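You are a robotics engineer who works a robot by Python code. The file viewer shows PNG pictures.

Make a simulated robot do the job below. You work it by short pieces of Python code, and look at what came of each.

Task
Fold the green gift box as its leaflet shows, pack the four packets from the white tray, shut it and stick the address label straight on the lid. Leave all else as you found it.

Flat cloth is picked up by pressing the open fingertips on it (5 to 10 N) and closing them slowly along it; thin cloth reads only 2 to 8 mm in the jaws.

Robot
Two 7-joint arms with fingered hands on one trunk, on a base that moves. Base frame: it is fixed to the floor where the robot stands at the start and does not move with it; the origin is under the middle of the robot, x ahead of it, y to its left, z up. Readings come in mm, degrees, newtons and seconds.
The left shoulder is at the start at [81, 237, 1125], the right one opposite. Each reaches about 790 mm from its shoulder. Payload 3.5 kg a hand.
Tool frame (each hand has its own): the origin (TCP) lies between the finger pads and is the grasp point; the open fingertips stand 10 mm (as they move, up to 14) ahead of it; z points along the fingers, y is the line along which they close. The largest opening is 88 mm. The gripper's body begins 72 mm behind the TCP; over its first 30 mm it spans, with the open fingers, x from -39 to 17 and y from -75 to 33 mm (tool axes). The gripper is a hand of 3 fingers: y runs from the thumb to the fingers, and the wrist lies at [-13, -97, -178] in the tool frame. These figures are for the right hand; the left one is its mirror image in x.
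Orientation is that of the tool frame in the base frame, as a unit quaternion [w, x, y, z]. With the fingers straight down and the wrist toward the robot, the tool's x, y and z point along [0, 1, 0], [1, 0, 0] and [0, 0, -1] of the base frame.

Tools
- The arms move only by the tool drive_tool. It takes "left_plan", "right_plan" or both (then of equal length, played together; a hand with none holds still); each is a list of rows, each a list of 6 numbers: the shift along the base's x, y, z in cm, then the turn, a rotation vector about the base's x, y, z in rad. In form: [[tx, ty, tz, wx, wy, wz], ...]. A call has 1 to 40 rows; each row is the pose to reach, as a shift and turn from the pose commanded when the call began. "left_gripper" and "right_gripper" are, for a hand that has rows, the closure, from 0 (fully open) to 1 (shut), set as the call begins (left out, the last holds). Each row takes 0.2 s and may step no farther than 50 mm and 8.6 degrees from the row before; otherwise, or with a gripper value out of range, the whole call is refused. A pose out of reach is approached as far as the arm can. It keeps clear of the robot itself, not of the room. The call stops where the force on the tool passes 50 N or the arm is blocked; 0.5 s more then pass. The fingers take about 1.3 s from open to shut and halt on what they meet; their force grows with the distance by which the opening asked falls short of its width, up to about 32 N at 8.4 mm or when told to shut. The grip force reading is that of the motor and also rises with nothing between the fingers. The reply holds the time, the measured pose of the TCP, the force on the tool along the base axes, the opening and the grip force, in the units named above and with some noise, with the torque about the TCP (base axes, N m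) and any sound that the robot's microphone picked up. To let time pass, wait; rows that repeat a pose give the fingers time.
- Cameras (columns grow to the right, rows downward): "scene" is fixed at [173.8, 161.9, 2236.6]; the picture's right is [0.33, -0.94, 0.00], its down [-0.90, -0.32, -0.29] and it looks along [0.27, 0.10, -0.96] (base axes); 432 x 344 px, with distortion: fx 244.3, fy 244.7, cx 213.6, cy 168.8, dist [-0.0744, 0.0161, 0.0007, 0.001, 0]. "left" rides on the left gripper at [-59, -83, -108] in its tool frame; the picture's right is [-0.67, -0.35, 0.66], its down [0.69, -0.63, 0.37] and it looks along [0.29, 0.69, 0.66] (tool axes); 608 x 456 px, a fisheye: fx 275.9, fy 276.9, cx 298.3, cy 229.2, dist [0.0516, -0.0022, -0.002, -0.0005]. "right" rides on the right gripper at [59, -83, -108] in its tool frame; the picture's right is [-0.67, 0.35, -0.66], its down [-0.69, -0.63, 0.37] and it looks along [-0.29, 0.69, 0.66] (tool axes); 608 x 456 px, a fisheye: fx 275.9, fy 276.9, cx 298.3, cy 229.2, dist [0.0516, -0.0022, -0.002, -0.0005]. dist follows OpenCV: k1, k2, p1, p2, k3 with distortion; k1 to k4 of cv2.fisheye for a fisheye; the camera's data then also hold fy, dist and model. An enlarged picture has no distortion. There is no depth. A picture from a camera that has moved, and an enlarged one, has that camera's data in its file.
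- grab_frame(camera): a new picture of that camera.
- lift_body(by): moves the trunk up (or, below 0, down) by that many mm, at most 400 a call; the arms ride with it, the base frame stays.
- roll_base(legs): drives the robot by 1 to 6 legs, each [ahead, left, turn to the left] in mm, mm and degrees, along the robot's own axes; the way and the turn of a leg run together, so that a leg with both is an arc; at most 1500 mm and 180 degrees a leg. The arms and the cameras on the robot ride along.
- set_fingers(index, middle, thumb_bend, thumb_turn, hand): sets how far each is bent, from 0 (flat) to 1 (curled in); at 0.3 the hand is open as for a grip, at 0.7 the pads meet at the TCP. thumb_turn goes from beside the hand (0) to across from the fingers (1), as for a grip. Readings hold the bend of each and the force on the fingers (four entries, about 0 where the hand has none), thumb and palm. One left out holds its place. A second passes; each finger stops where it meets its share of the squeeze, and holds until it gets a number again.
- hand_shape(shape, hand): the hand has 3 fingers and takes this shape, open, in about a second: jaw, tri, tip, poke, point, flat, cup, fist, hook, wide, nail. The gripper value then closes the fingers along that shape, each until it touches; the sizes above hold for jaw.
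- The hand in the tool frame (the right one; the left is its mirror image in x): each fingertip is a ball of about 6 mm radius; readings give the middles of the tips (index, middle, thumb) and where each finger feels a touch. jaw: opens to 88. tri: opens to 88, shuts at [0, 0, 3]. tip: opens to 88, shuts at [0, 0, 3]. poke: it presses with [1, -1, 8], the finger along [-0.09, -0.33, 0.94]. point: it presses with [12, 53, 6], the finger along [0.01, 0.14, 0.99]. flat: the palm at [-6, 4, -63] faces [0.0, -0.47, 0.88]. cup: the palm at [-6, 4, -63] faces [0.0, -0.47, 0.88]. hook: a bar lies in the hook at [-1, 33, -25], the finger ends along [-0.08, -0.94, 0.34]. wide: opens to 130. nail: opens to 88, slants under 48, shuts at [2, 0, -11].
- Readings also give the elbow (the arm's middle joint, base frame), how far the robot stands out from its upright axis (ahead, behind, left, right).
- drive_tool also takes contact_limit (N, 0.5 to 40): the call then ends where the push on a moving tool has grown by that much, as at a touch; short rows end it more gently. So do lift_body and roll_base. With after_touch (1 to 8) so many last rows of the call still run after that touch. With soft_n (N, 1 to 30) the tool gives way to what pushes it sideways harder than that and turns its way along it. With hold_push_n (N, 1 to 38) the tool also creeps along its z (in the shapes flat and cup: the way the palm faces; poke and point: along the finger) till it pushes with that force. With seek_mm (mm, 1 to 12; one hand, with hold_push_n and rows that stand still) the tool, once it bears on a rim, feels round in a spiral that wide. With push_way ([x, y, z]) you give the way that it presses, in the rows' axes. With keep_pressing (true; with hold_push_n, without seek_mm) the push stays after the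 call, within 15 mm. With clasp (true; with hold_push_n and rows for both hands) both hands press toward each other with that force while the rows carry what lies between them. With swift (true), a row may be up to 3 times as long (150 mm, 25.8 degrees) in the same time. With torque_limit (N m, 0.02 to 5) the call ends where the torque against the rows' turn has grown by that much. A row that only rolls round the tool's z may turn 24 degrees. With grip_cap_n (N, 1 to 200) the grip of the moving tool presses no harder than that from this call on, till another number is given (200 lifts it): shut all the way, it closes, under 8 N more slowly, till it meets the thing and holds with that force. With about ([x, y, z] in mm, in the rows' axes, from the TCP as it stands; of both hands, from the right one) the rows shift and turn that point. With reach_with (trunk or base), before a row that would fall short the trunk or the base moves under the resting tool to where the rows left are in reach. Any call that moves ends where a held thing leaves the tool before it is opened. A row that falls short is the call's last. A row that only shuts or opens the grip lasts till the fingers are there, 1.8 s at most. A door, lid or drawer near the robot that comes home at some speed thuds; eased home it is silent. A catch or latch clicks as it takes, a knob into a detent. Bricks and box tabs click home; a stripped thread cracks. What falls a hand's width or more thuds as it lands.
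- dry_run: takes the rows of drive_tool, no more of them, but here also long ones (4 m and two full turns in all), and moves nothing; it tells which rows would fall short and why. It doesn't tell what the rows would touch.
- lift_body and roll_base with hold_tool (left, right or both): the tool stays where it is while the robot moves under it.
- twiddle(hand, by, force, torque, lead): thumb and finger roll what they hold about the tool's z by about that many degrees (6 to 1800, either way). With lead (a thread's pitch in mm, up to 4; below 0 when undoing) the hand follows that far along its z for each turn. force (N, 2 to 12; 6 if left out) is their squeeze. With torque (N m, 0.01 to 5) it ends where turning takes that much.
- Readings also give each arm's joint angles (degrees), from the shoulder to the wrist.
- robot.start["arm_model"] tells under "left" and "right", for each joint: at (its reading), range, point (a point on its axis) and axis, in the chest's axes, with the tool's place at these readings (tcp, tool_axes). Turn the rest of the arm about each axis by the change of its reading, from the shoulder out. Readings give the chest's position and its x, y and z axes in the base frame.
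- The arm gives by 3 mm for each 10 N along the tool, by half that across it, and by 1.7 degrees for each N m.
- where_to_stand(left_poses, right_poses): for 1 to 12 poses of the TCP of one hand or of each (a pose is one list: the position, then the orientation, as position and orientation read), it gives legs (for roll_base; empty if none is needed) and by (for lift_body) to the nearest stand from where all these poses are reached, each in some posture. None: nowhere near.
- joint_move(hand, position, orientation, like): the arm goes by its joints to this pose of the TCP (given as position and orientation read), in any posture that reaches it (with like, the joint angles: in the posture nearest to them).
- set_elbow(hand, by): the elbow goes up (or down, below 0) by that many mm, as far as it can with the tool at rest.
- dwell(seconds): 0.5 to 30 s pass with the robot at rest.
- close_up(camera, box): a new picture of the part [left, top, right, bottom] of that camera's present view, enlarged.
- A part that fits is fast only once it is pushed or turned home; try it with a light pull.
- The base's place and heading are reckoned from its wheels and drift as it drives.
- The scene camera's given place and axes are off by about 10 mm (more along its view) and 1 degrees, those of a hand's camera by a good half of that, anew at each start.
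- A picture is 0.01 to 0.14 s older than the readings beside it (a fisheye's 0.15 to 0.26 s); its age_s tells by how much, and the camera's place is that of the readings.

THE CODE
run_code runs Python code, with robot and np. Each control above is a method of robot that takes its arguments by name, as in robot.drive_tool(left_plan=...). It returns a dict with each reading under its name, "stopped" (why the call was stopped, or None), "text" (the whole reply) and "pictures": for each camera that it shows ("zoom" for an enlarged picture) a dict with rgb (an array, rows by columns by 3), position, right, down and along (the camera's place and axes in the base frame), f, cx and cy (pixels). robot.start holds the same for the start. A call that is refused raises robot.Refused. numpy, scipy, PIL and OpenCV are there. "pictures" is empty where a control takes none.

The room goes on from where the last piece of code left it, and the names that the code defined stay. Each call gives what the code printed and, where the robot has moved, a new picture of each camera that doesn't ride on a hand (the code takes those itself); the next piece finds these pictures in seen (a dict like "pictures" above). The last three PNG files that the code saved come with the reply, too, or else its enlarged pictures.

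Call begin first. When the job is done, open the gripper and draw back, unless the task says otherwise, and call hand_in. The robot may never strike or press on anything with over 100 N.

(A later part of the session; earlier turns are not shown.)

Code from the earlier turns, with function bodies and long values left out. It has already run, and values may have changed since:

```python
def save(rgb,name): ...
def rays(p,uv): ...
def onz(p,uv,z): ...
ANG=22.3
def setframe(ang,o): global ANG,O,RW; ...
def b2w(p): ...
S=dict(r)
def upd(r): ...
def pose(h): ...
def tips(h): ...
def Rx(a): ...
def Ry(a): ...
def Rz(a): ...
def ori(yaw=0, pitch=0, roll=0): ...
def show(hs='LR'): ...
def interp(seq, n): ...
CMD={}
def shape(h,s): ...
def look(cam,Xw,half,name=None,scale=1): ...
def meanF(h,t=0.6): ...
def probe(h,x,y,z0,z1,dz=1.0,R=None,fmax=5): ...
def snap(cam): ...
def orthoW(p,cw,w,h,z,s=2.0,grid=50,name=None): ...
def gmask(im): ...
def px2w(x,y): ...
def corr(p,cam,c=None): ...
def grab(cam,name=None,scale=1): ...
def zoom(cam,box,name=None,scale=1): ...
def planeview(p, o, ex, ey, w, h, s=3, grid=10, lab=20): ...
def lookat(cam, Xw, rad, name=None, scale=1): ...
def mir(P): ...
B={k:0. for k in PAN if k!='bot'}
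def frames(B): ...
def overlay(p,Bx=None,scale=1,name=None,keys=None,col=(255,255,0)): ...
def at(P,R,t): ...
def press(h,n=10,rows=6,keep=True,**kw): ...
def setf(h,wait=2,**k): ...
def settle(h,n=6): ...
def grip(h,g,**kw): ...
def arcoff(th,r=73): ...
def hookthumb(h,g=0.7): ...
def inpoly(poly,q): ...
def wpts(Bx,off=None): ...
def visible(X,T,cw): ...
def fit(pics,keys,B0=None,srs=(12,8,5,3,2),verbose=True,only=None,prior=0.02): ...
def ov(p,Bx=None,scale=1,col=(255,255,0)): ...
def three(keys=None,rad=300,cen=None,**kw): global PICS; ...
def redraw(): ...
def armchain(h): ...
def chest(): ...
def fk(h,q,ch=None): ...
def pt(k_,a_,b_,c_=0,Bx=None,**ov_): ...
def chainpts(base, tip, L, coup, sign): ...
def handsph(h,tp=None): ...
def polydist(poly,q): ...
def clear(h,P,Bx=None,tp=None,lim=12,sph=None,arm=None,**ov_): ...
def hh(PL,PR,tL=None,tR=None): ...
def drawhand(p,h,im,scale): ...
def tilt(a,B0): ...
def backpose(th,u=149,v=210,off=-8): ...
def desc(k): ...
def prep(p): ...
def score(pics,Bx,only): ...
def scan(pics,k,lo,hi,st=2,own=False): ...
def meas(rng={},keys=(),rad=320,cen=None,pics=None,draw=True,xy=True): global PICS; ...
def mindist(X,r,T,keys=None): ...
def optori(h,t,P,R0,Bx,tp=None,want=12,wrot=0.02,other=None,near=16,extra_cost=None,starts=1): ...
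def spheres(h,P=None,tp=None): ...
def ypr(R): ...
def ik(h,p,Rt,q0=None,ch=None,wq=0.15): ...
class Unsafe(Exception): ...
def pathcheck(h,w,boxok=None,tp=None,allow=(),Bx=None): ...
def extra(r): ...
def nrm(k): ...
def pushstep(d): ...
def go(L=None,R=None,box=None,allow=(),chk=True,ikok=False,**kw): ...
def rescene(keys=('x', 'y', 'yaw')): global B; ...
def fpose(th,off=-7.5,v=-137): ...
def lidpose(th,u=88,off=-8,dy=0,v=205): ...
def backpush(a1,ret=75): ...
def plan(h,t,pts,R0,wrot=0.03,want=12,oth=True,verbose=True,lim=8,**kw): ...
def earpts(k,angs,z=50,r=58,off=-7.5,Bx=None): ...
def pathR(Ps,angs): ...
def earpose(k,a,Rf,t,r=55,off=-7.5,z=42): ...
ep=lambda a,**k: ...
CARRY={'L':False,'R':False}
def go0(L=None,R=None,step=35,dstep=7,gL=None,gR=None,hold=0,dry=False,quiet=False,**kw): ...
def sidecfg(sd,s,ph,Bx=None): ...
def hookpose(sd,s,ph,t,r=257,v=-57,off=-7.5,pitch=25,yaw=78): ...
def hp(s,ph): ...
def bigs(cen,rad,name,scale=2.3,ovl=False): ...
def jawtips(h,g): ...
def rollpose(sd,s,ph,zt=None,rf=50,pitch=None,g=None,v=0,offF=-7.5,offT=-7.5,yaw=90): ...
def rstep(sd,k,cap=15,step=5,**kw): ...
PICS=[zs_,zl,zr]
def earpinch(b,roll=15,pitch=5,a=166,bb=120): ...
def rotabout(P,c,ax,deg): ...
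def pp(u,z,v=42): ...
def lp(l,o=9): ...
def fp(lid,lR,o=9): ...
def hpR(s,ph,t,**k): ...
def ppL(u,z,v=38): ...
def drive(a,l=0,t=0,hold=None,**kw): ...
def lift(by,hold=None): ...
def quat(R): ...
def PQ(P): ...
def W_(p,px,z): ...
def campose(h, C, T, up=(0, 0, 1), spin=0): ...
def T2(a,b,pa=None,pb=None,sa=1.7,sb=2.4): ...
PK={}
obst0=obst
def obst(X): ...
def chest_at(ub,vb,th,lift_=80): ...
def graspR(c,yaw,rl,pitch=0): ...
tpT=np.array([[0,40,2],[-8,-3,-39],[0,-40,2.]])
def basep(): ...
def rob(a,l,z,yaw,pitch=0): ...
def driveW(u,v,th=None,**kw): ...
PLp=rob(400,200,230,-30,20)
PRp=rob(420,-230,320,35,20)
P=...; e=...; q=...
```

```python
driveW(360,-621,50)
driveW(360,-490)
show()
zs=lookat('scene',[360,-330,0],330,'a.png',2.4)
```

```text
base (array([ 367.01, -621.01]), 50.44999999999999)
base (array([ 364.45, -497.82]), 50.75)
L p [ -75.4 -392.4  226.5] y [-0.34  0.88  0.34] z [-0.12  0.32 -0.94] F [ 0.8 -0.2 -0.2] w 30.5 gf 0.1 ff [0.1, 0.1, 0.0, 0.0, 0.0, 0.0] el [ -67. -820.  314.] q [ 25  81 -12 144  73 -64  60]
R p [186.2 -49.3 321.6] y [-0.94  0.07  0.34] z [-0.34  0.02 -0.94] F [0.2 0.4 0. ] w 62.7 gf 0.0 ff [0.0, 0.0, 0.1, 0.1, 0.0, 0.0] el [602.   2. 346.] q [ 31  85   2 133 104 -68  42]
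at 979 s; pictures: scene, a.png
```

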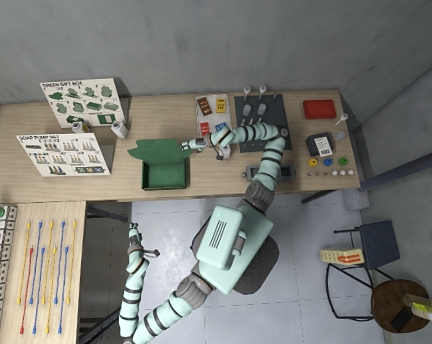

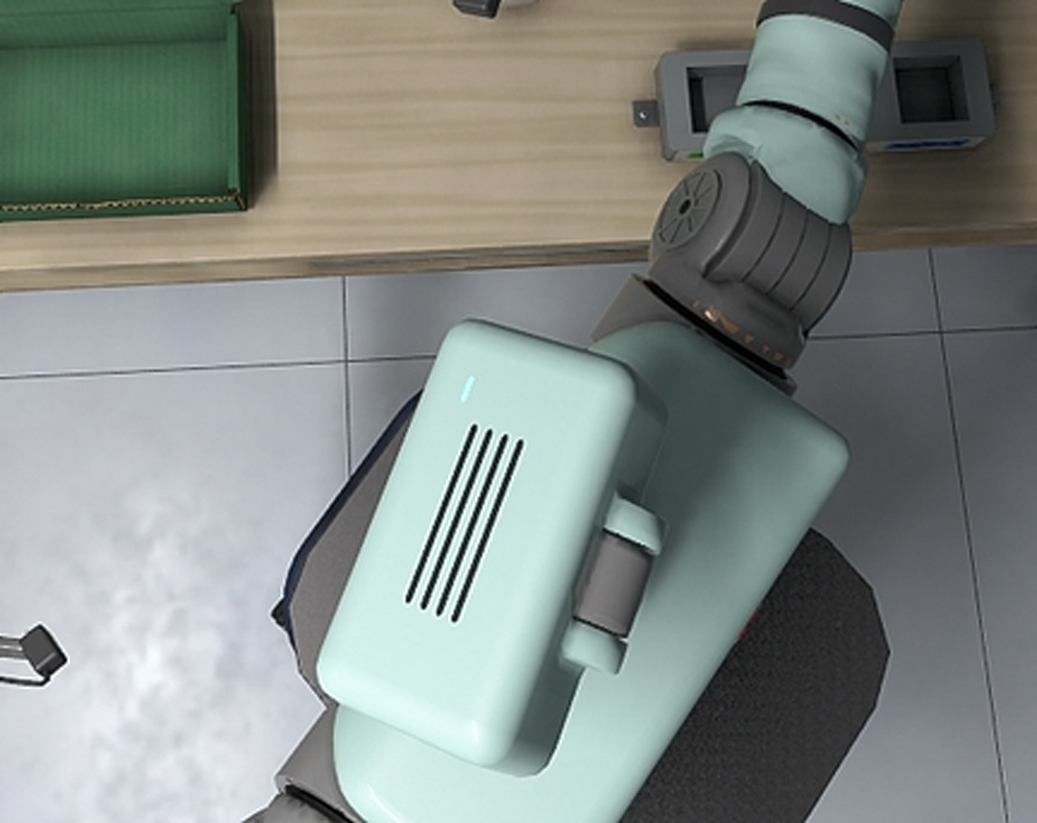

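```python
P=(np.array([-40,-270,150.]),ori(-70,25))
q,e,er,J=ik('L',*P,None); print(q.round(),e,J[3].round())
P=(np.array([20,-330,170.]),ori(-25,0))
q,e,er,J=ik('L',*P,None); print(q.round(),e,J[3].round(), np.linalg.norm(J[5]-J[1]))
pl=grab('left','a.png',1.7); print(b2w(pl['position']),RW.T@pl['along'])
pr=grab('right','b.png',1.7); print(b2w(pr['position']),RW.T@pr['along'])
```

```text
[  53.   28.  -21.   74.  152. -128.  -28.] 0.011805904745525408 [ -70. -559.  193.]
[ 52.  55. -37. 128. 107. -87.  23.] 0.0035011132190837938 [-111. -673.  255.] 309.02131965870757
[  19.35 -483.05  303.31] [-0.58  0.72 -0.39]
[ 293.61 -117.95  396.84] [-0.86  0.34 -0.38]
at 979 s; pictures: a.png, b.png
```

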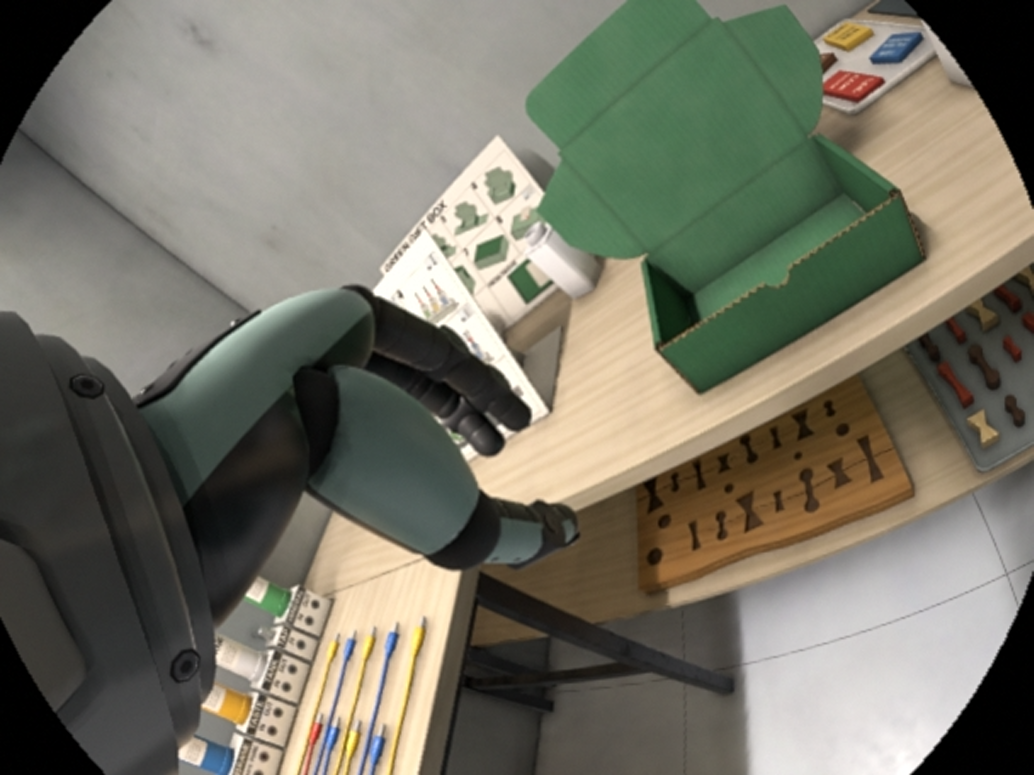

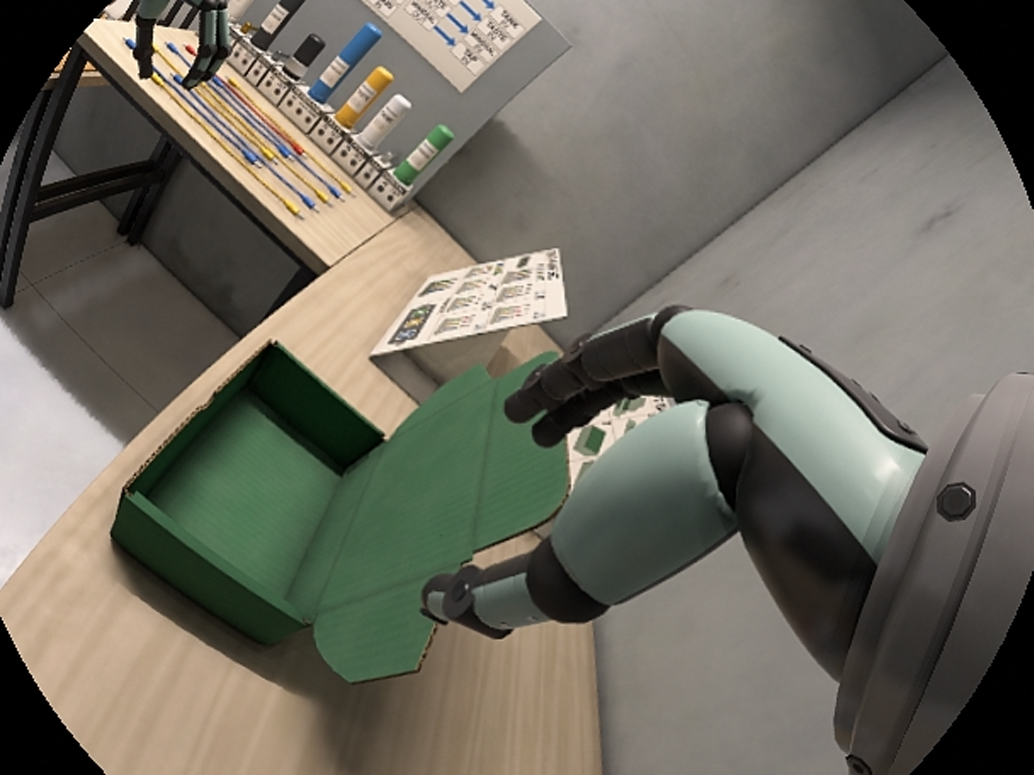

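```python
P=(np.array([90,-270,170.]),ori(-45,0))
q,e,er,J=ik('L',*P,None); print(q.round(),e,J[3].round(), np.linalg.norm(J[5]-J[1]))
go(L=P,step=30,hold=2)
pl=grab('left','a.png',1.9); print(b2w(pl['position']),RW.T@pl['along'])
```

```text
[ 61.  37. -44. 118. 111. -93.  14.] 0.004556481885062408 [ -98. -571.  239.] 350.193287819576
L p [  90.9 -270.9  169.6] y [ 0.71  0.71 -0.  ] z [-0. -0. -1.] F [-0.3 -0.2 -0.3] w 30.5 gf 0.1 ff [0.1, 0.0, 0.1, 0.0, 0.1, 0.1] el [-116. -576.  274.] q [ 67  43 -52 119 111 -83  12]
[  69.84 -369.97  280.3 ] [ 0.29  0.69 -0.66]
at 982 s; pictures: scene, a.png
```

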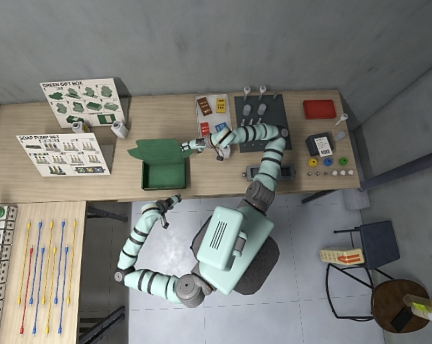

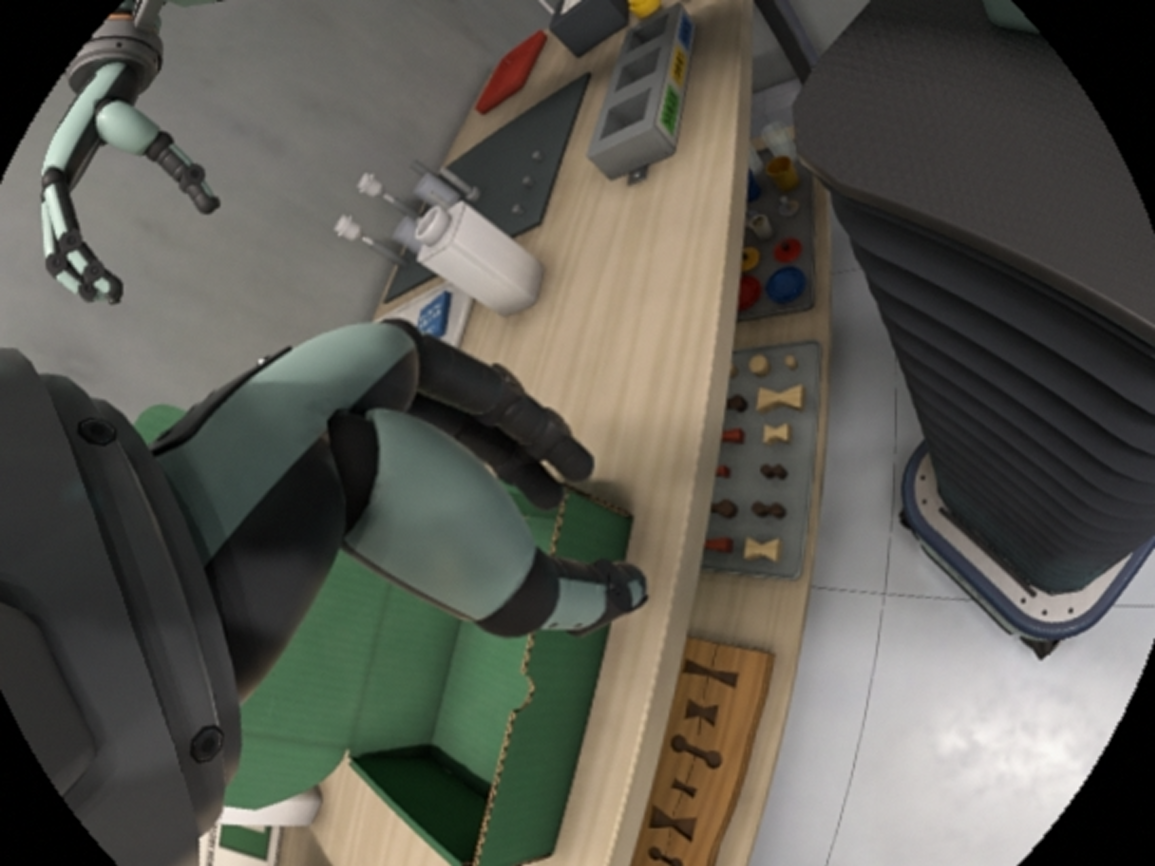

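```python
for nm,px,zz in (('edge',(728,200),(0,)),('edge2',(695,500),(0,)),('col',(795,105),(-20,0,30,60)),('col2',(800,157),(-20,0,30,60)),('shelf',(828,400),(-300,-400,-500,-600)),('base',(902,490),(-700,-650)),('caster',(900,518),(-850,-800))):
    print(nm,[W_(pl,np.array(px)/1.9,z)[0].tolist() for z in zz])
```

```text
edge [[394.0, -198.0, 0.0]]
edge2 [[142.0, -204.0, 0.0]]
col [[525.0, -253.0, -20.0], [494.0, -260.0, 0.0], [449.0, -272.0, 30.0], [403.0, -284.0, 60.0]]
col2 [[446.0, -255.0, -20.0], [421.0, -263.0, 0.0], [383.0, -274.0, 30.0], [346.0, -286.0, 60.0]]
shelf [[349.0, -193.0, -300.0], [397.0, -162.0, -400.0], [445.0, -132.0, -500.0], [493.0, -101.0, -600.0]]
base [[352.0, -228.0, -700.0], [338.0, -235.0, -650.0]]
caster [[336.0, -205.0, -850.0], [324.0, -213.0, -800.0]]
at 982 s; pictures: none, as the robot has not moved
```

```python
lift(-80,hold='both'); show()
pl=grab('left','a.png',1.9); print(b2w(pl['position']))
```

```text
chest [ 345. -475.  269.] [-0.14  0.11  0.98] [-195.0, 259.0]
L p [  90.1 -269.5  171.2] y [ 0.71  0.71 -0.  ] z [-0. -0. -1.] F [ 0.3 -0.6 -0.5] w 30.5 gf 0.1 ff [0.0, 0.0, 0.1, 0.1, 0.0, 0.0] el [-144. -548.  246.] q [ 82  47 -46 124 123 -88  23]
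R p [186.6 -49.7 320.4] y [-0.94  0.07  0.34] z [-0.34  0.02 -0.94] F [-0.1 -0.1 -0.2] w 62.7 gf 0.1 ff [0.0, 0.0, 0.0, 0.0, 0.0, 0.0] el [585.   9. 322.] q [ 43  96   9 129 122 -73  44]
[  70.84 -369.42  282.61]
at 984 s; pictures: scene, a.png
```

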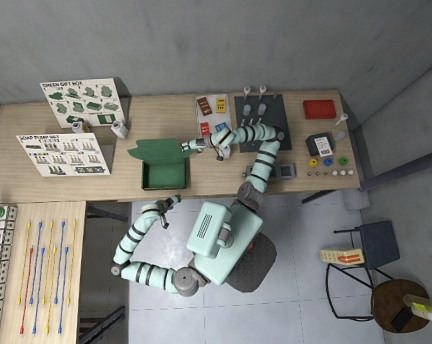

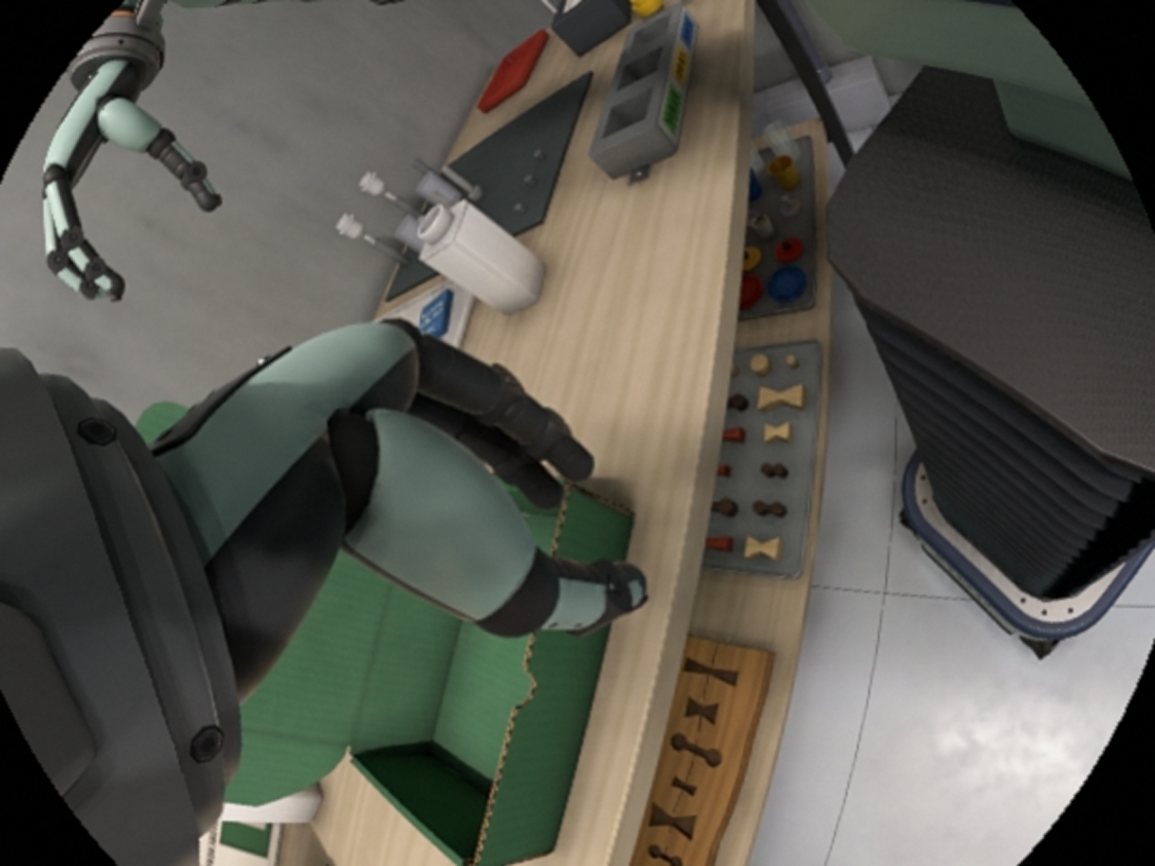

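```python
for z0 in (-20,0,20,40,60):
    print(z0,W_(pl,np.array((800,157))/1.9,z0)[0],W_(pl,np.array((829,255))/1.9,z0-81)[0],'|',W_(pl,np.array((795,105))/1.9,z0)[0],W_(pl,np.array((829,200))/1.9,z0-81)[0])
c0,R0=chest()
for dv in (30,40):
  ch=(c0+[0,dv,0],R0)
  for nm,yaw in (('brown',17),('brown',8),('yellow',-5)):
    for rl in (20,25,30,35,40):
        P=graspR([*PK[nm]['c'][:2],16],yaw,rl); q,e,er,J=ik('R',*P,None,ch=ch); d=np.linalg.norm(J[5]-J[1])
        if d<562 and e<1:
            print(dv,nm,yaw,rl,round(d),q.round(),J[3].round(),clear('R',P,tp=tpT,arm=J,lim=50)); break
```

```text
-20 [ 448. -253.  -20.] [ 401. -250. -101.] | [ 528. -250.  -20.] [ 472. -252. -101.]
0 [ 423. -260.    0.] [ 384. -256.  -81.] | [ 497. -258.    0.] [ 451. -258.  -81.]
20 [ 398. -268.   20.] [ 367. -262.  -61.] | [ 467. -266.   20.] [ 430. -264.  -61.]
40 [ 374. -276.   40.] [ 350. -268.  -41.] | [ 437. -273.   40.] [ 409. -270.  -41.]
60 [ 349. -283.   60.] [ 332. -275.  -21.] | [ 407. -281.   60.] [ 388. -276.  -21.]
30 brown 17 35 553 [ 38.  61.   2.  52. 106. -72. -78.] [505.  48. 153.] {'tray:ixT': -6, 'tray:thT': -6, 'tray:ix': -4, 'tray:th': -2, 'table:ixT': 8, 'table:thT': 8, 'tray:mid': 14, 'tray:midT': 14, 'table:ix': 18, 'table:th': 20, 'tray:thb': 22, 'tray:cam': 35, 'table:mid': 36, 'table:midT': 36, 'botR:fore': 38, 'tray:palm': 41, 'table:thb': 44, 'botR:upper': 44}
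30 brown 8 25 562 [ 44.  62.  -4.  47. 105. -75. -64.] [489.  57. 171.] {'tray:ixT': -6, 'tray:thT': -6, 'tray:ix': -3, 'tray:th': 0, 'table:ixT': 8, 'table:thT': 8, 'tray:mid': 15, 'tray:midT': 15, 'table:ix': 19, 'table:th': 22, 'tray:thb': 28, 'botR:fore': 31, 'botR:upper': 33, 'table:mid': 37, 'table:midT': 37, 'tray:palm': 48, 'table:thb': 50}
30 yellow -5 20 552 [ 29.  69.   4.  53. 108. -75. -53.] [554.  43. 174.] {'tray:ixT': -6, 'tray:thT': -6, 'tray:ix': -2, 'tray:th': 0, 'table:ixT': 8, 'table:thT': 8, 'tray:mid': 15, 'tray:midT': 15, 'table:ix': 20, 'table:th': 22, 'tray:thb': 30, 'pegs:cam': 31, 'table:mid': 37, 'table:midT': 37, 'pump:wrist': 45, 'pump:fore': 47}
40 brown 17 30 555 [ 40.  61.   1.  51. 108. -77. -73.] [500.  61. 159.] {'tray:ixT': -6, 'tray:thT': -6, 'tray:ix': -3, 'tray:th': -1, 'table:ixT': 8, 'table:thT': 8, 'tray:mid': 15, 'tray:midT': 15, 'table:ix': 19, 'table:th': 21, 'tray:thb': 25, 'table:mid': 37, 'table:midT': 37, 'botR:fore': 40, 'botR:upper': 42, 'tray:palm': 44, 'tray:cam': 45, 'table:thb': 47}
40 brown 8 25 552 [ 41.  63.  -3.  52. 105. -74. -61.] [502.  63. 166.] {'tray:ixT': -6, 'tray:thT': -6, 'tray:ix': -3, 'tray:th': 0, 'table:ixT': 8, 'table:thT': 8, 'tray:mid': 15, 'tray:midT': 15, 'table:ix': 19, 'table:th': 22, 'tray:thb': 28, 'table:mid': 37, 'table:midT': 37, 'botR:fore': 42, 'botR:upper': 45, 'tray:palm': 48, 'table:thb': 50}
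40 yellow -5 20 543 [ 25.  69.   6.  57. 108. -74. -51.] [567.  47. 171.] {'tray:ixT': -6, 'tray:thT': -6, 'tray:ix': -2, 'tray:th': 0, 'table:ixT': 8, 'table:thT': 8, 'tray:mid': 15, 'tray:midT': 15, 'table:ix': 20, 'table:th': 22, 'tray:thb': 30, 'pegs:cam': 31, 'table:mid': 37, 'table:midT': 37, 'pump:wrist': 45, 'pump:fore': 47}
at 984 s; pictures: none, as the robot has not moved
```

```python
b,th=basep(); driveW(b[0],b[1]+35,contact_limit=8)
shape('R','tip'); grip('R',0.1,grip_cap_n=14); settle('R')
G=graspR([*PK['brown']['c'][:2],16],15,30); pre=(G[0]+[0,-25,85],G[1])
W=[(np.array([280,140,270.]),graspR([0,0,0],-10,15,10)[1]),pre]
print(pathcheck('R',W)); go(R=W,dry=True)
```

```text
base (array([ 362.63, -460.12]), 50.05)
R tips [[-0.5, 45.0, 2.2], [-7.1, -3.2, -40.1], [0.4, -45.6, 2.3]] [0.34, 0.93, 0.35, 0.98] 76.5
R tips [[-0.5, 45.0, 2.2], [-7.1, -3.2, -40.1], [0.4, -45.6, 2.3]] [0.34, 0.93, 0.35, 0.98] 76.5
({}, np.float64(0.0018405980087901777), {})
every row is in reach
right fingertips at the last pose, as now bent (base frame): [[899.0, 493.0, 948.0], [916.0, 446.0, 989.0], [954.0, 421.0, 949.0]]
at 989 s; pictures: scene
```

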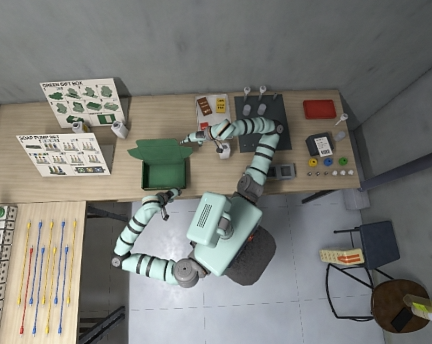

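```python
go(R=W[0],step=30,hold=2); za=lookat('right',[320,330,10],170,'a.png',1.7)
go(R=W[1],step=25,hold=2); zb=lookat('right',[275,365,10],120,'b.png',1.7)
print(clear('R',pose('R'),arm=fk('R',S['right_joint angles'])[2],lim=70))
```

```text
R p [280.2 141.3 268.6] y [-0.98  0.13  0.17] z [-0.13  0.28 -0.95] F [ 0.  -0.8  0. ] w 76.5 gf 0.1 ff [0.0, 0.0, 0.0, 0.0, 0.1, 0.0] el [612.  36. 236.] q [ 17  83  35 115 120 -99  23]
R p [271.8 346.6 100.3] y [-0.97 -0.26  0.01] z [-0.14  0.48 -0.86] F [-0.   0.2  0.2] w 76.5 gf 0.1 ff [0.0, 0.0, 0.0, 0.0, 0.0, 0.0] el [506.  57. 150.] q [ 39  60  17  68 102 -95 -51]
{'botR:fore': 42, 'botR:upper': 46, 'tray:thT': 70}
at 993 s; pictures: scene, a.png, b.png
```

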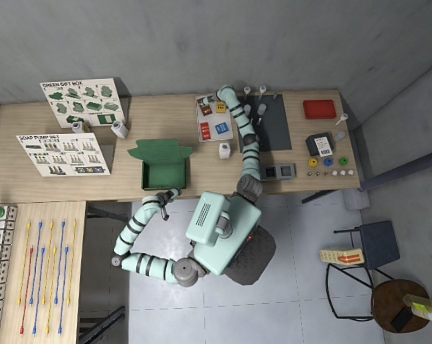

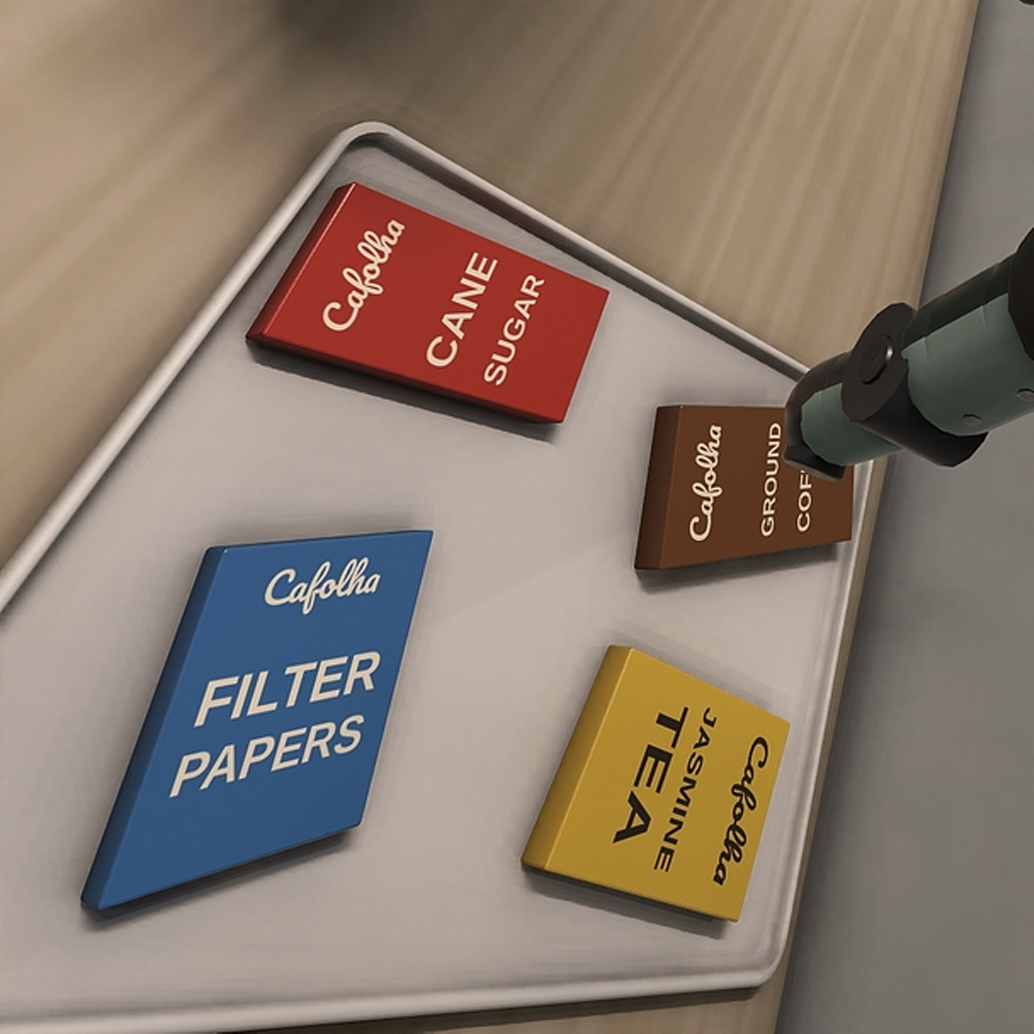

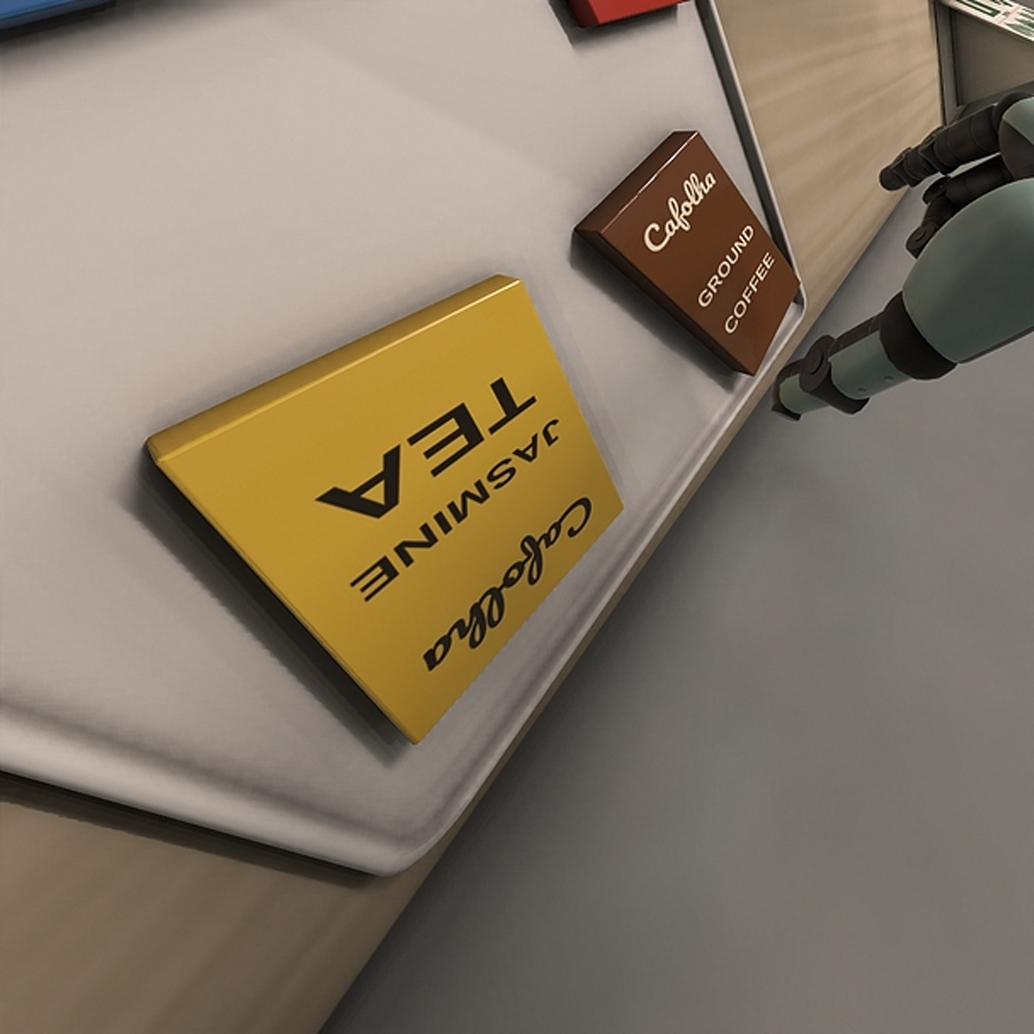

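```python
def T3(a,b): X,e=T2(a,b,za,zb,1.7,1.7); return X.round(1),e[0]
D={'bNL':((681,405),(696,131)),'bNR':((661,568),(602,235)),'bFR':((851,538),(754,375)),'bNL0':((658,406),(672,131)),'bNR0':((636,568),(575,229)),
'yNL':((631,647),(519,279)),'yNR':((545,869),(160,461)),'yFL':((790,722),(624,508)),'yFR':((738,921),(418,745)),'yNL0':((611,645),(497,274)),'yNR0':((523,863),(148,440)),'rFR':((563,422),(600,24))}
X={k:T3(*v) for k,v in D.items()}
for k in X: print(k,*X[k])
def onW(p,px,z,s=1.7): return b2w(onz(p,(np.array(px,float)+.5)/s-.5,850+z))[0]
def rect(name,P):
    P=np.array(P); w=(P[1]-P[0]+P[2]-P[3])/2; l=(P[0]-P[3]+P[1]-P[2])/2
    PK[name]=dict(c=P.mean(0),w=np.linalg.norm(w[:2]),l=np.linalg.norm(l[:2]),yaw=np.degrees(np.arctan2(-l[0],l[1])))
    print(name,PK[name]['c'].round(1),round(PK[name]['w'],1),round(PK[name]['l'],1),round(np.degrees(np.arctan2(w[1],w[0])),1),round(PK[name]['yaw'],1))
zt=np.mean([X[k][0][2] for k in('bNL','bNR','bFR')])
rect('brown',[onW(zb,p,zt) for p in((800,283),(754,375),(602,235),(696,131))])
rect('yellow',[X[k][0] for k in('yFL','yFR','yNR','yNL')])
for z in (13,16):
    rect('red',[onW(za,p,z) for p in((608,293),(563,422),(262,338),(355,184))])
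    rect('blue',[onW(za,p,z) for p in((432,530),(360,823),(100,910),(221,548))])
```

```text
bNL [255.1 301.4  25.5] 1.4
bNR [308.3 319.8  27.1] 0.7
bFR [269.3 431.9  25.1] 1.7
bNL0 [255.1 301.1  11.3] 1.6
bNR0 [309.2 318.   15. ] 0.9
yNL [333.  318.9  26.8] 0.8
yNR [388.2 314.   28.7] 0.3
yFL [340.2 416.7  26. ] 1.4
yFR [392.7 380.9  54.4] 0.8
yNL0 [333.3 318.5  16.1] 1.0
yNR0 [388.2 313.4  18.2] 0.4
rFR [277.9 254.3  22.5] 0.6
brown [263.8 364.8  25.9] 55.0 115.7 19.6 19.0
yellow [363.5 357.6  34. ] 57.6 82.6 -20.7 -4.1
red [257.3 202.8  13. ] 49.8 110.8 7.3 7.2
blue [360.9 216.1  13. ] 70.8 58.5 19.5 18.9
red [258.3 201.3  16. ] 49.4 109.8 7.3 7.2
blue [360.9 214.6  16. ] 70.2 58.0 19.5 18.9
at 993 s; pictures: none, as the robot has not moved
```

```python
DW=np.array([-9,-5,0.]); obst1=obst
def obst(X): return obst1(X-DW)
G=graspR([263.8,364.8,22],19,32); q,e,er,J=ik('R',*G,None); print(np.linalg.norm(J[5]-J[1]),clear('R',G,arm=J,lim=45))
go(R=(G[0]+[0,0,25],G[1]),gR=0.2,step=15,hold=2,allow=('tray',))
zc=grab('right','a.png',1.7)
print(tips('R').round(1))
go(R=(G[0]+[0,0,-14],G[1]),step=4,contact_limit=3,allow=('tray','table'))
print(tips('R').round(1),S['right_touch'])
lookat('right',pose('R')[0],75,'b.png',1.6)
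```

```text
550.4402696862418 {'tray:ixT': -6, 'tray:thT': -6, 'tray:ix': 3, 'tray:th': 4, 'table:ixT': 14, 'table:thT': 14, 'tray:mid': 21, 'tray:midT': 21, 'table:ix': 25, 'table:th': 26, 'botR:fore': 27, 'botR:upper': 27, 'tray:thb': 30, 'table:mid': 43, 'table:midT': 43}
R p [264.5 365.5  45.6] y [-0.95 -0.32  0.  ] z [-0.17  0.5  -0.85] F [0.  0.  0.4] w 70.3 gf 0.2 ff [0.1, 0.0, 0.0, 0.0, 0.0, 0.0] el [481.  51. 136.] q [ 42  56  17  57  98 -90 -67]
[[225.6 354.2  42.8]
 [273.1 354.   82.6]
 [302.  380.5  42.5]]
  > stopped in row 10 (right hand): the force on the tool changed by as much as was asked; the commanded pose now lies on the row's line, as far along as the tool got
R p [265.1 367.9  12.3] y [-0.95 -0.32  0.  ] z [-0.17  0.5  -0.85] F [-0.7  2.3  1.4] w 70.8 gf 0.0 ff [0.6, 0.0, 0.0, 0.1, 0.7, 0.0] el [481.  46. 127.] q [ 40  54  18  54  97 -87 -72]
STOPPED stopped in row 10 (right hand): the force on the tool changed by as much as was asked; the commanded pose now lies on the row's line, as far along as the tool got
[[226.2 356.   10.7]
 [273.6 356.5  49.3]
 [304.2 383.   11.1]] [[2.3, 46.2, 8.8], None, [1.6, -47.6, 8.2]]
at 997 s; pictures: scene, a.png, b.png
```

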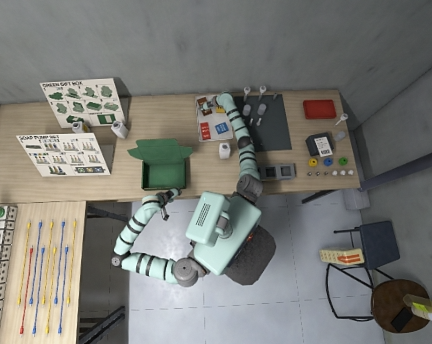

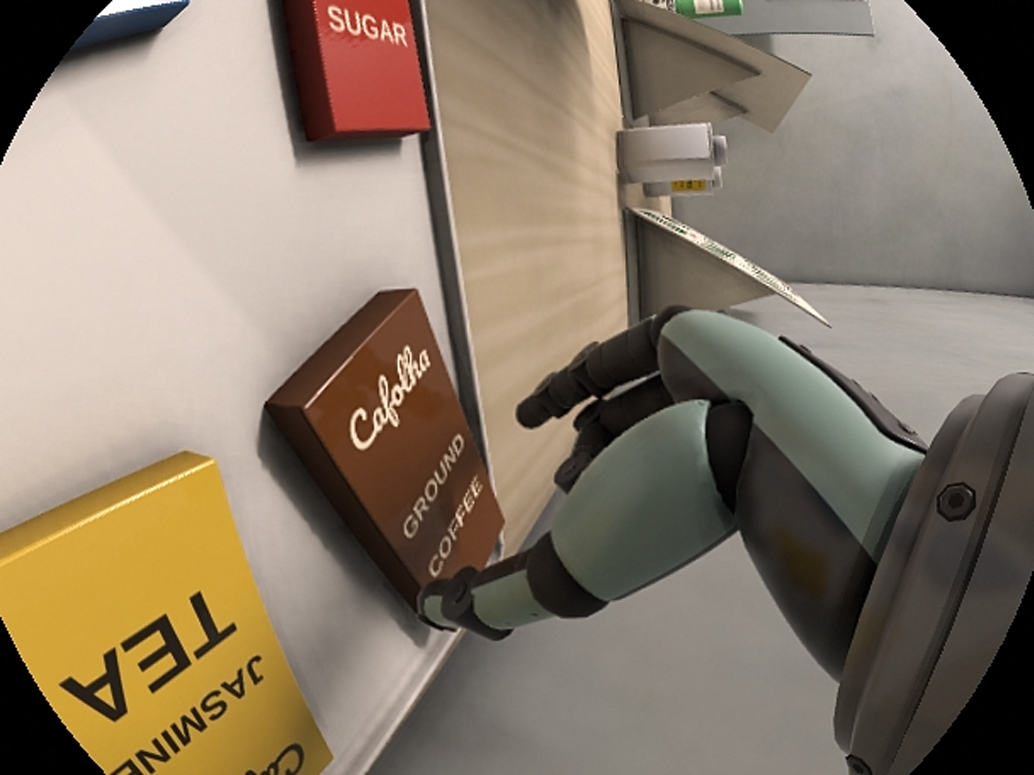

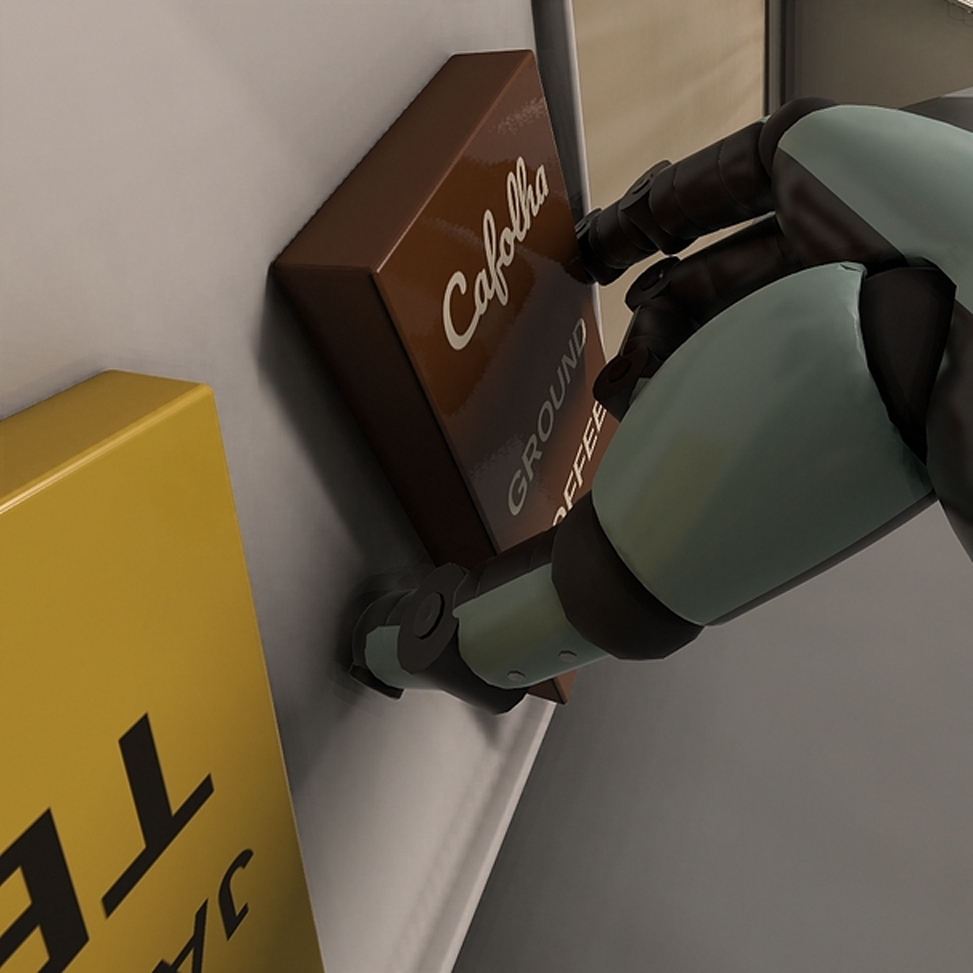

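```python
p,R=pose('R'); R=G[1]
go(R=(p+[-0.5,0,1.5],R),step=2,hold=1,allow=('tray','table'),quiet=True)
go(R=(None,None),gR=1.0,hold=9,grip_cap_n=16,allow=('tray','table')); print(S['right_fingertips'])
CARRY['R']=True; p,R=pose('R'); ZG=p[2]
go(R=(p+[0,-3,40],R),step=6,hold=3,allow=('tray','table'))
r=upd(robot.dwell(seconds=1)); print(S['right_mean force'])
lookat('right',pose('R')[0],85,'b.png',1.6)
```

```text
R p [265.5 366.5  15.2] y [-0.94 -0.33  0.  ] z [-0.18  0.5  -0.85] F [-0.4  0.6 -0.1] w 51.2 gf 15.8 ff [15.4, 0.0, 0.0, 0.0, 15.4, 0.1] el [477.  49. 126.] q [ 41  54  18  54  97 -87 -72]
[[-0.4, 30.2, 3.0], [-6.1, -2.0, -49.0], [0.2, -34.6, 2.7]]
R p [265.3 361.   59.2] y [-0.94 -0.33 -0.  ] z [-0.17  0.5  -0.85] F [ 0.1 -0.1 -0.1] w 51.2 gf 16.1 ff [15.5, 0.0, 0.0, 0.1, 15.4, 0.1] el [491.  52. 140.] q [ 41  57  17  59 100 -92 -65]
[-0.2, -0.01, -0.7]
at 1005 s; pictures: scene, b.png
```

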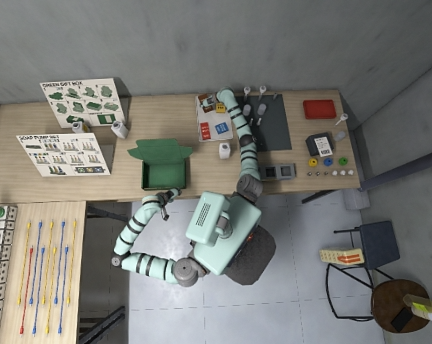

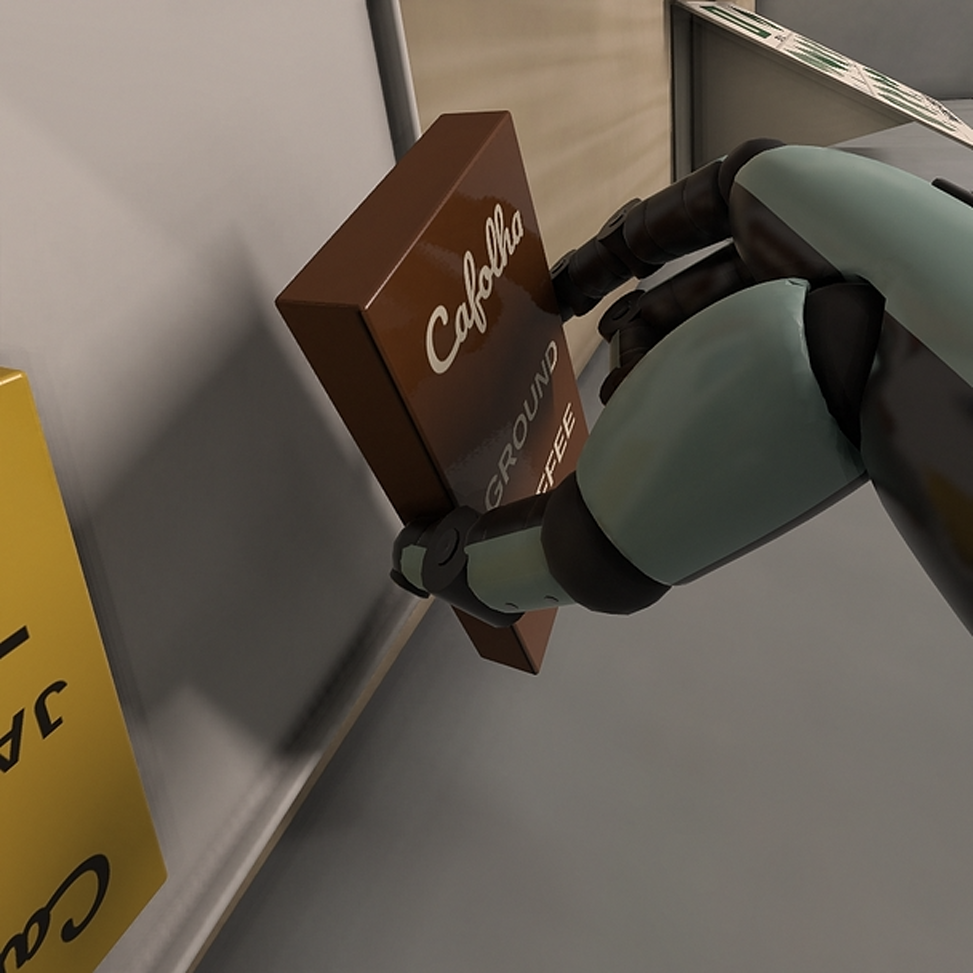

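```python
zq=lookat('right',pose('R')[0],85)
def intool(p,px,s,y,h='R'):
    P,R=pose(h); o=R.T@(b2w(p['position'])-P); d=R.T@RW.T@rays(p,(np.array(px,float)+.5)/s-.5)[0]; X=o+d*(y-o[1])/d[1]; return X
R=pose('R')[1]; Rl_=Rz(19).T@R
for px in ((362,307),(276,301),(537,673),(481,657)): print((Rl_@intool(zq,px,1.6,-29.5)).round(1))
PLv=(np.array([-190,-250,170.]),ori(-65,10))
q,e,er,J=ik('L',*PLv,None); print(q.round(),e,J[3].round())
go(L=PLv,step=30,hold=2)
B.update(x=B['x']-9,y=B['y']-5)
PICS=[grab('left')]
meas({'x':(0,25,1),'y':(-92,-72,1)},['b','lid'],pics=PICS,draw=False); save(ov(PICS[0],scale=1.7),'a.png')
def carrypath(ch,W,Bx=None,n=4):
    q=None; seq=[pose('R')]+W; out=[]
    for P in interp(seq,[n]*len(W)):
        q,e,er,J=ik('R',*P,q,ch=ch); c={k:v for k,v in clear('R',P,arm=J,lim=45).items() if not k.startswith(('tray','table:ixT','table:thT'))}
        print(P[0].round(),round(e),round(np.linalg.norm(J[5]-J[1])),q.round(),J[3].round(),list(c.items())[:3])
W=[graspR([268,320,180],15,32),graspR([245,120,270],5,28),graspR([160,-70,255],0,25),graspR([-30,-85,190],-1,30),graspR([-34,-75,15],-1,32)]
carrypath(chest(),W,n=2)
```

```text
[ 29.6 -59.    7.5]
[ 29.7 -58.7  -7.4]
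[29.3 59.8  6.5]
[29.4 61.4 -8.9]
[  78.   42.  -24.   58.  163. -145.  -19.] 2.839596075127248 [-139. -504.  221.]
  > left hand out of reach, approached as far as the arm can: row 10 (row 10: joint 5 at its end (1 is at the shoulder); short by 15.0 mm and 2.0 degrees)
L p [-176.1 -249.5  168.4] y [0.88 0.44 0.16] z [ 0.15  0.07 -0.99] F [-0.5  0.3  0.3] w 30.6 gf 0.1 ff [0.1, 0.0, 0.0, 0.1, 0.0, 0.1] el [-142. -520.  222.] q [  78   45  -27   63  164 -140  -19]
Traceback (most recent call last):
  File "code151", line 8, in <module>
    go(L=PLv,step=30,hold=2)
    ~~^^^^^^^^^^^^^^^^^^^^^^
  File "code60", line 11, in go
    if 'out of reach' in r['text'] and not ikok: raise Unsafe('out of reach')
                                                 ^^^^^^^^^^^^^^^^^^^^^^^^^^^^
Unsafe: out of reach
at 1008 s; pictures: scene, 1423_zoom.png
```

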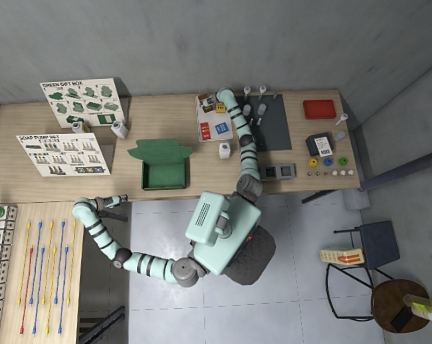

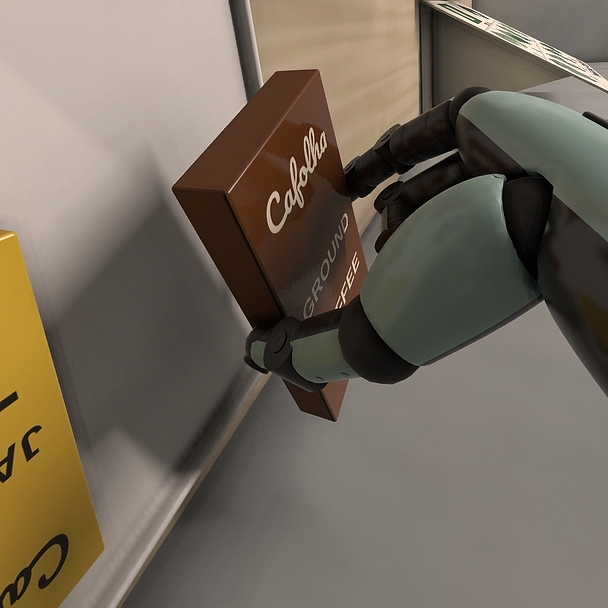

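```python
go(L=(np.array([-170,-270,170.]),ori(-42,8)),step=30,hold=2)
B.update(x=11.4,y=-83)
PICS=[grab('left')]
meas({'x':(0,25,1),'y':(-92,-72,1)},['b','lid'],pics=PICS,draw=False); save(ov(PICS[0],scale=1.7),'a.png')
def carrypath(ch,W,Bx=None,n=4):
    q=None; seq=[pose('R')]+W; out=[]
    for P in interp(seq,[n]*len(W)):
        q,e,er,J=ik('R',*P,q,ch=ch); c={k:v for k,v in clear('R',P,arm=J,lim=45).items() if not k.startswith(('tray','table:ixT','table:thT'))}
        print(P[0].round(),round(e),round(np.linalg.norm(J[5]-J[1])),q.round(),J[3].round(),list(c.items())[:3])
W=[graspR([268,320,180],15,32),graspR([245,120,270],5,28),graspR([160,-70,255],0,25),graspR([-30,-85,190],-1,30),graspR([-34,-75,15],-1,32)]
carrypath(chest(),W,n=2)
```

```text
L p [-169.6 -268.4  170.3] y [0.66 0.74 0.14] z [ 0.1   0.1  -0.99] F [-0.1 -0.7 -0.2] w 30.6 gf 0.1 ff [0.0, 0.0, 0.0, 0.1, 0.0, 0.0] el [-144. -571.  187.] q [  66   50  -16   84  145 -121   -7]
 scan x 11.0 75.8 med 52.9
 scan y -79.0 99.6 med 71.3
{'x': 10.8, 'y': -81.4, 'yaw': -0.3, 'b': 87.2, 'lid': -6.5} n 459 med 0.66
[267. 341. 120.] 0 516 [ 40.  62.  17.  69. 103. -96. -51.] [508.  59. 157.] []
[268. 320. 180.] 0 498 [ 40.  68.  15.  76. 108. -99. -39.] [522.  65. 185.] []
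[256. 220. 225.] 0 415 [ 31.  77.  18. 102. 112. -99. -11.] [568.  55. 210.] []
[245. 120. 270.] 0 349 [ 31.  91.  17. 119. 118. -96.  15.] [591.  48. 280.] []
[202.  25. 262.] 0 286 [  61.   87.   -9.  133.  118. -106.   45.] [535.  69. 297.] []
[160. -70. 255.] 0 256 [  91.   72.  -36.  140.  121. -121.   79.] [429.  77. 330.] []
[ 65. -78. 222.] 0 314 [  92.   54.  -48.  127.  105. -125.   80.] [335.  62. 297.] []
[-30. -85. 190.] 0 392 [  92.   38.  -54.  108.   88. -120.   71.] [265.  24. 266.] []
[-32. -80. 102.] 0 387 [  82.   37.  -60.  109.   72. -112.   69.] [276.  25. 213.] [('lR:fore', 21), ('botR:upper', 33), ('botR:fore', 35)]
[-34. -75.  15.] 0 401 [  75.   35.  -67.  106.   56. -102.   67.] [286.  18. 169.] [('botR:upper', -5), ('botR:fore', -3), ('bot:ixT', 4)]
at 1009 s; pictures: scene, a.png
```

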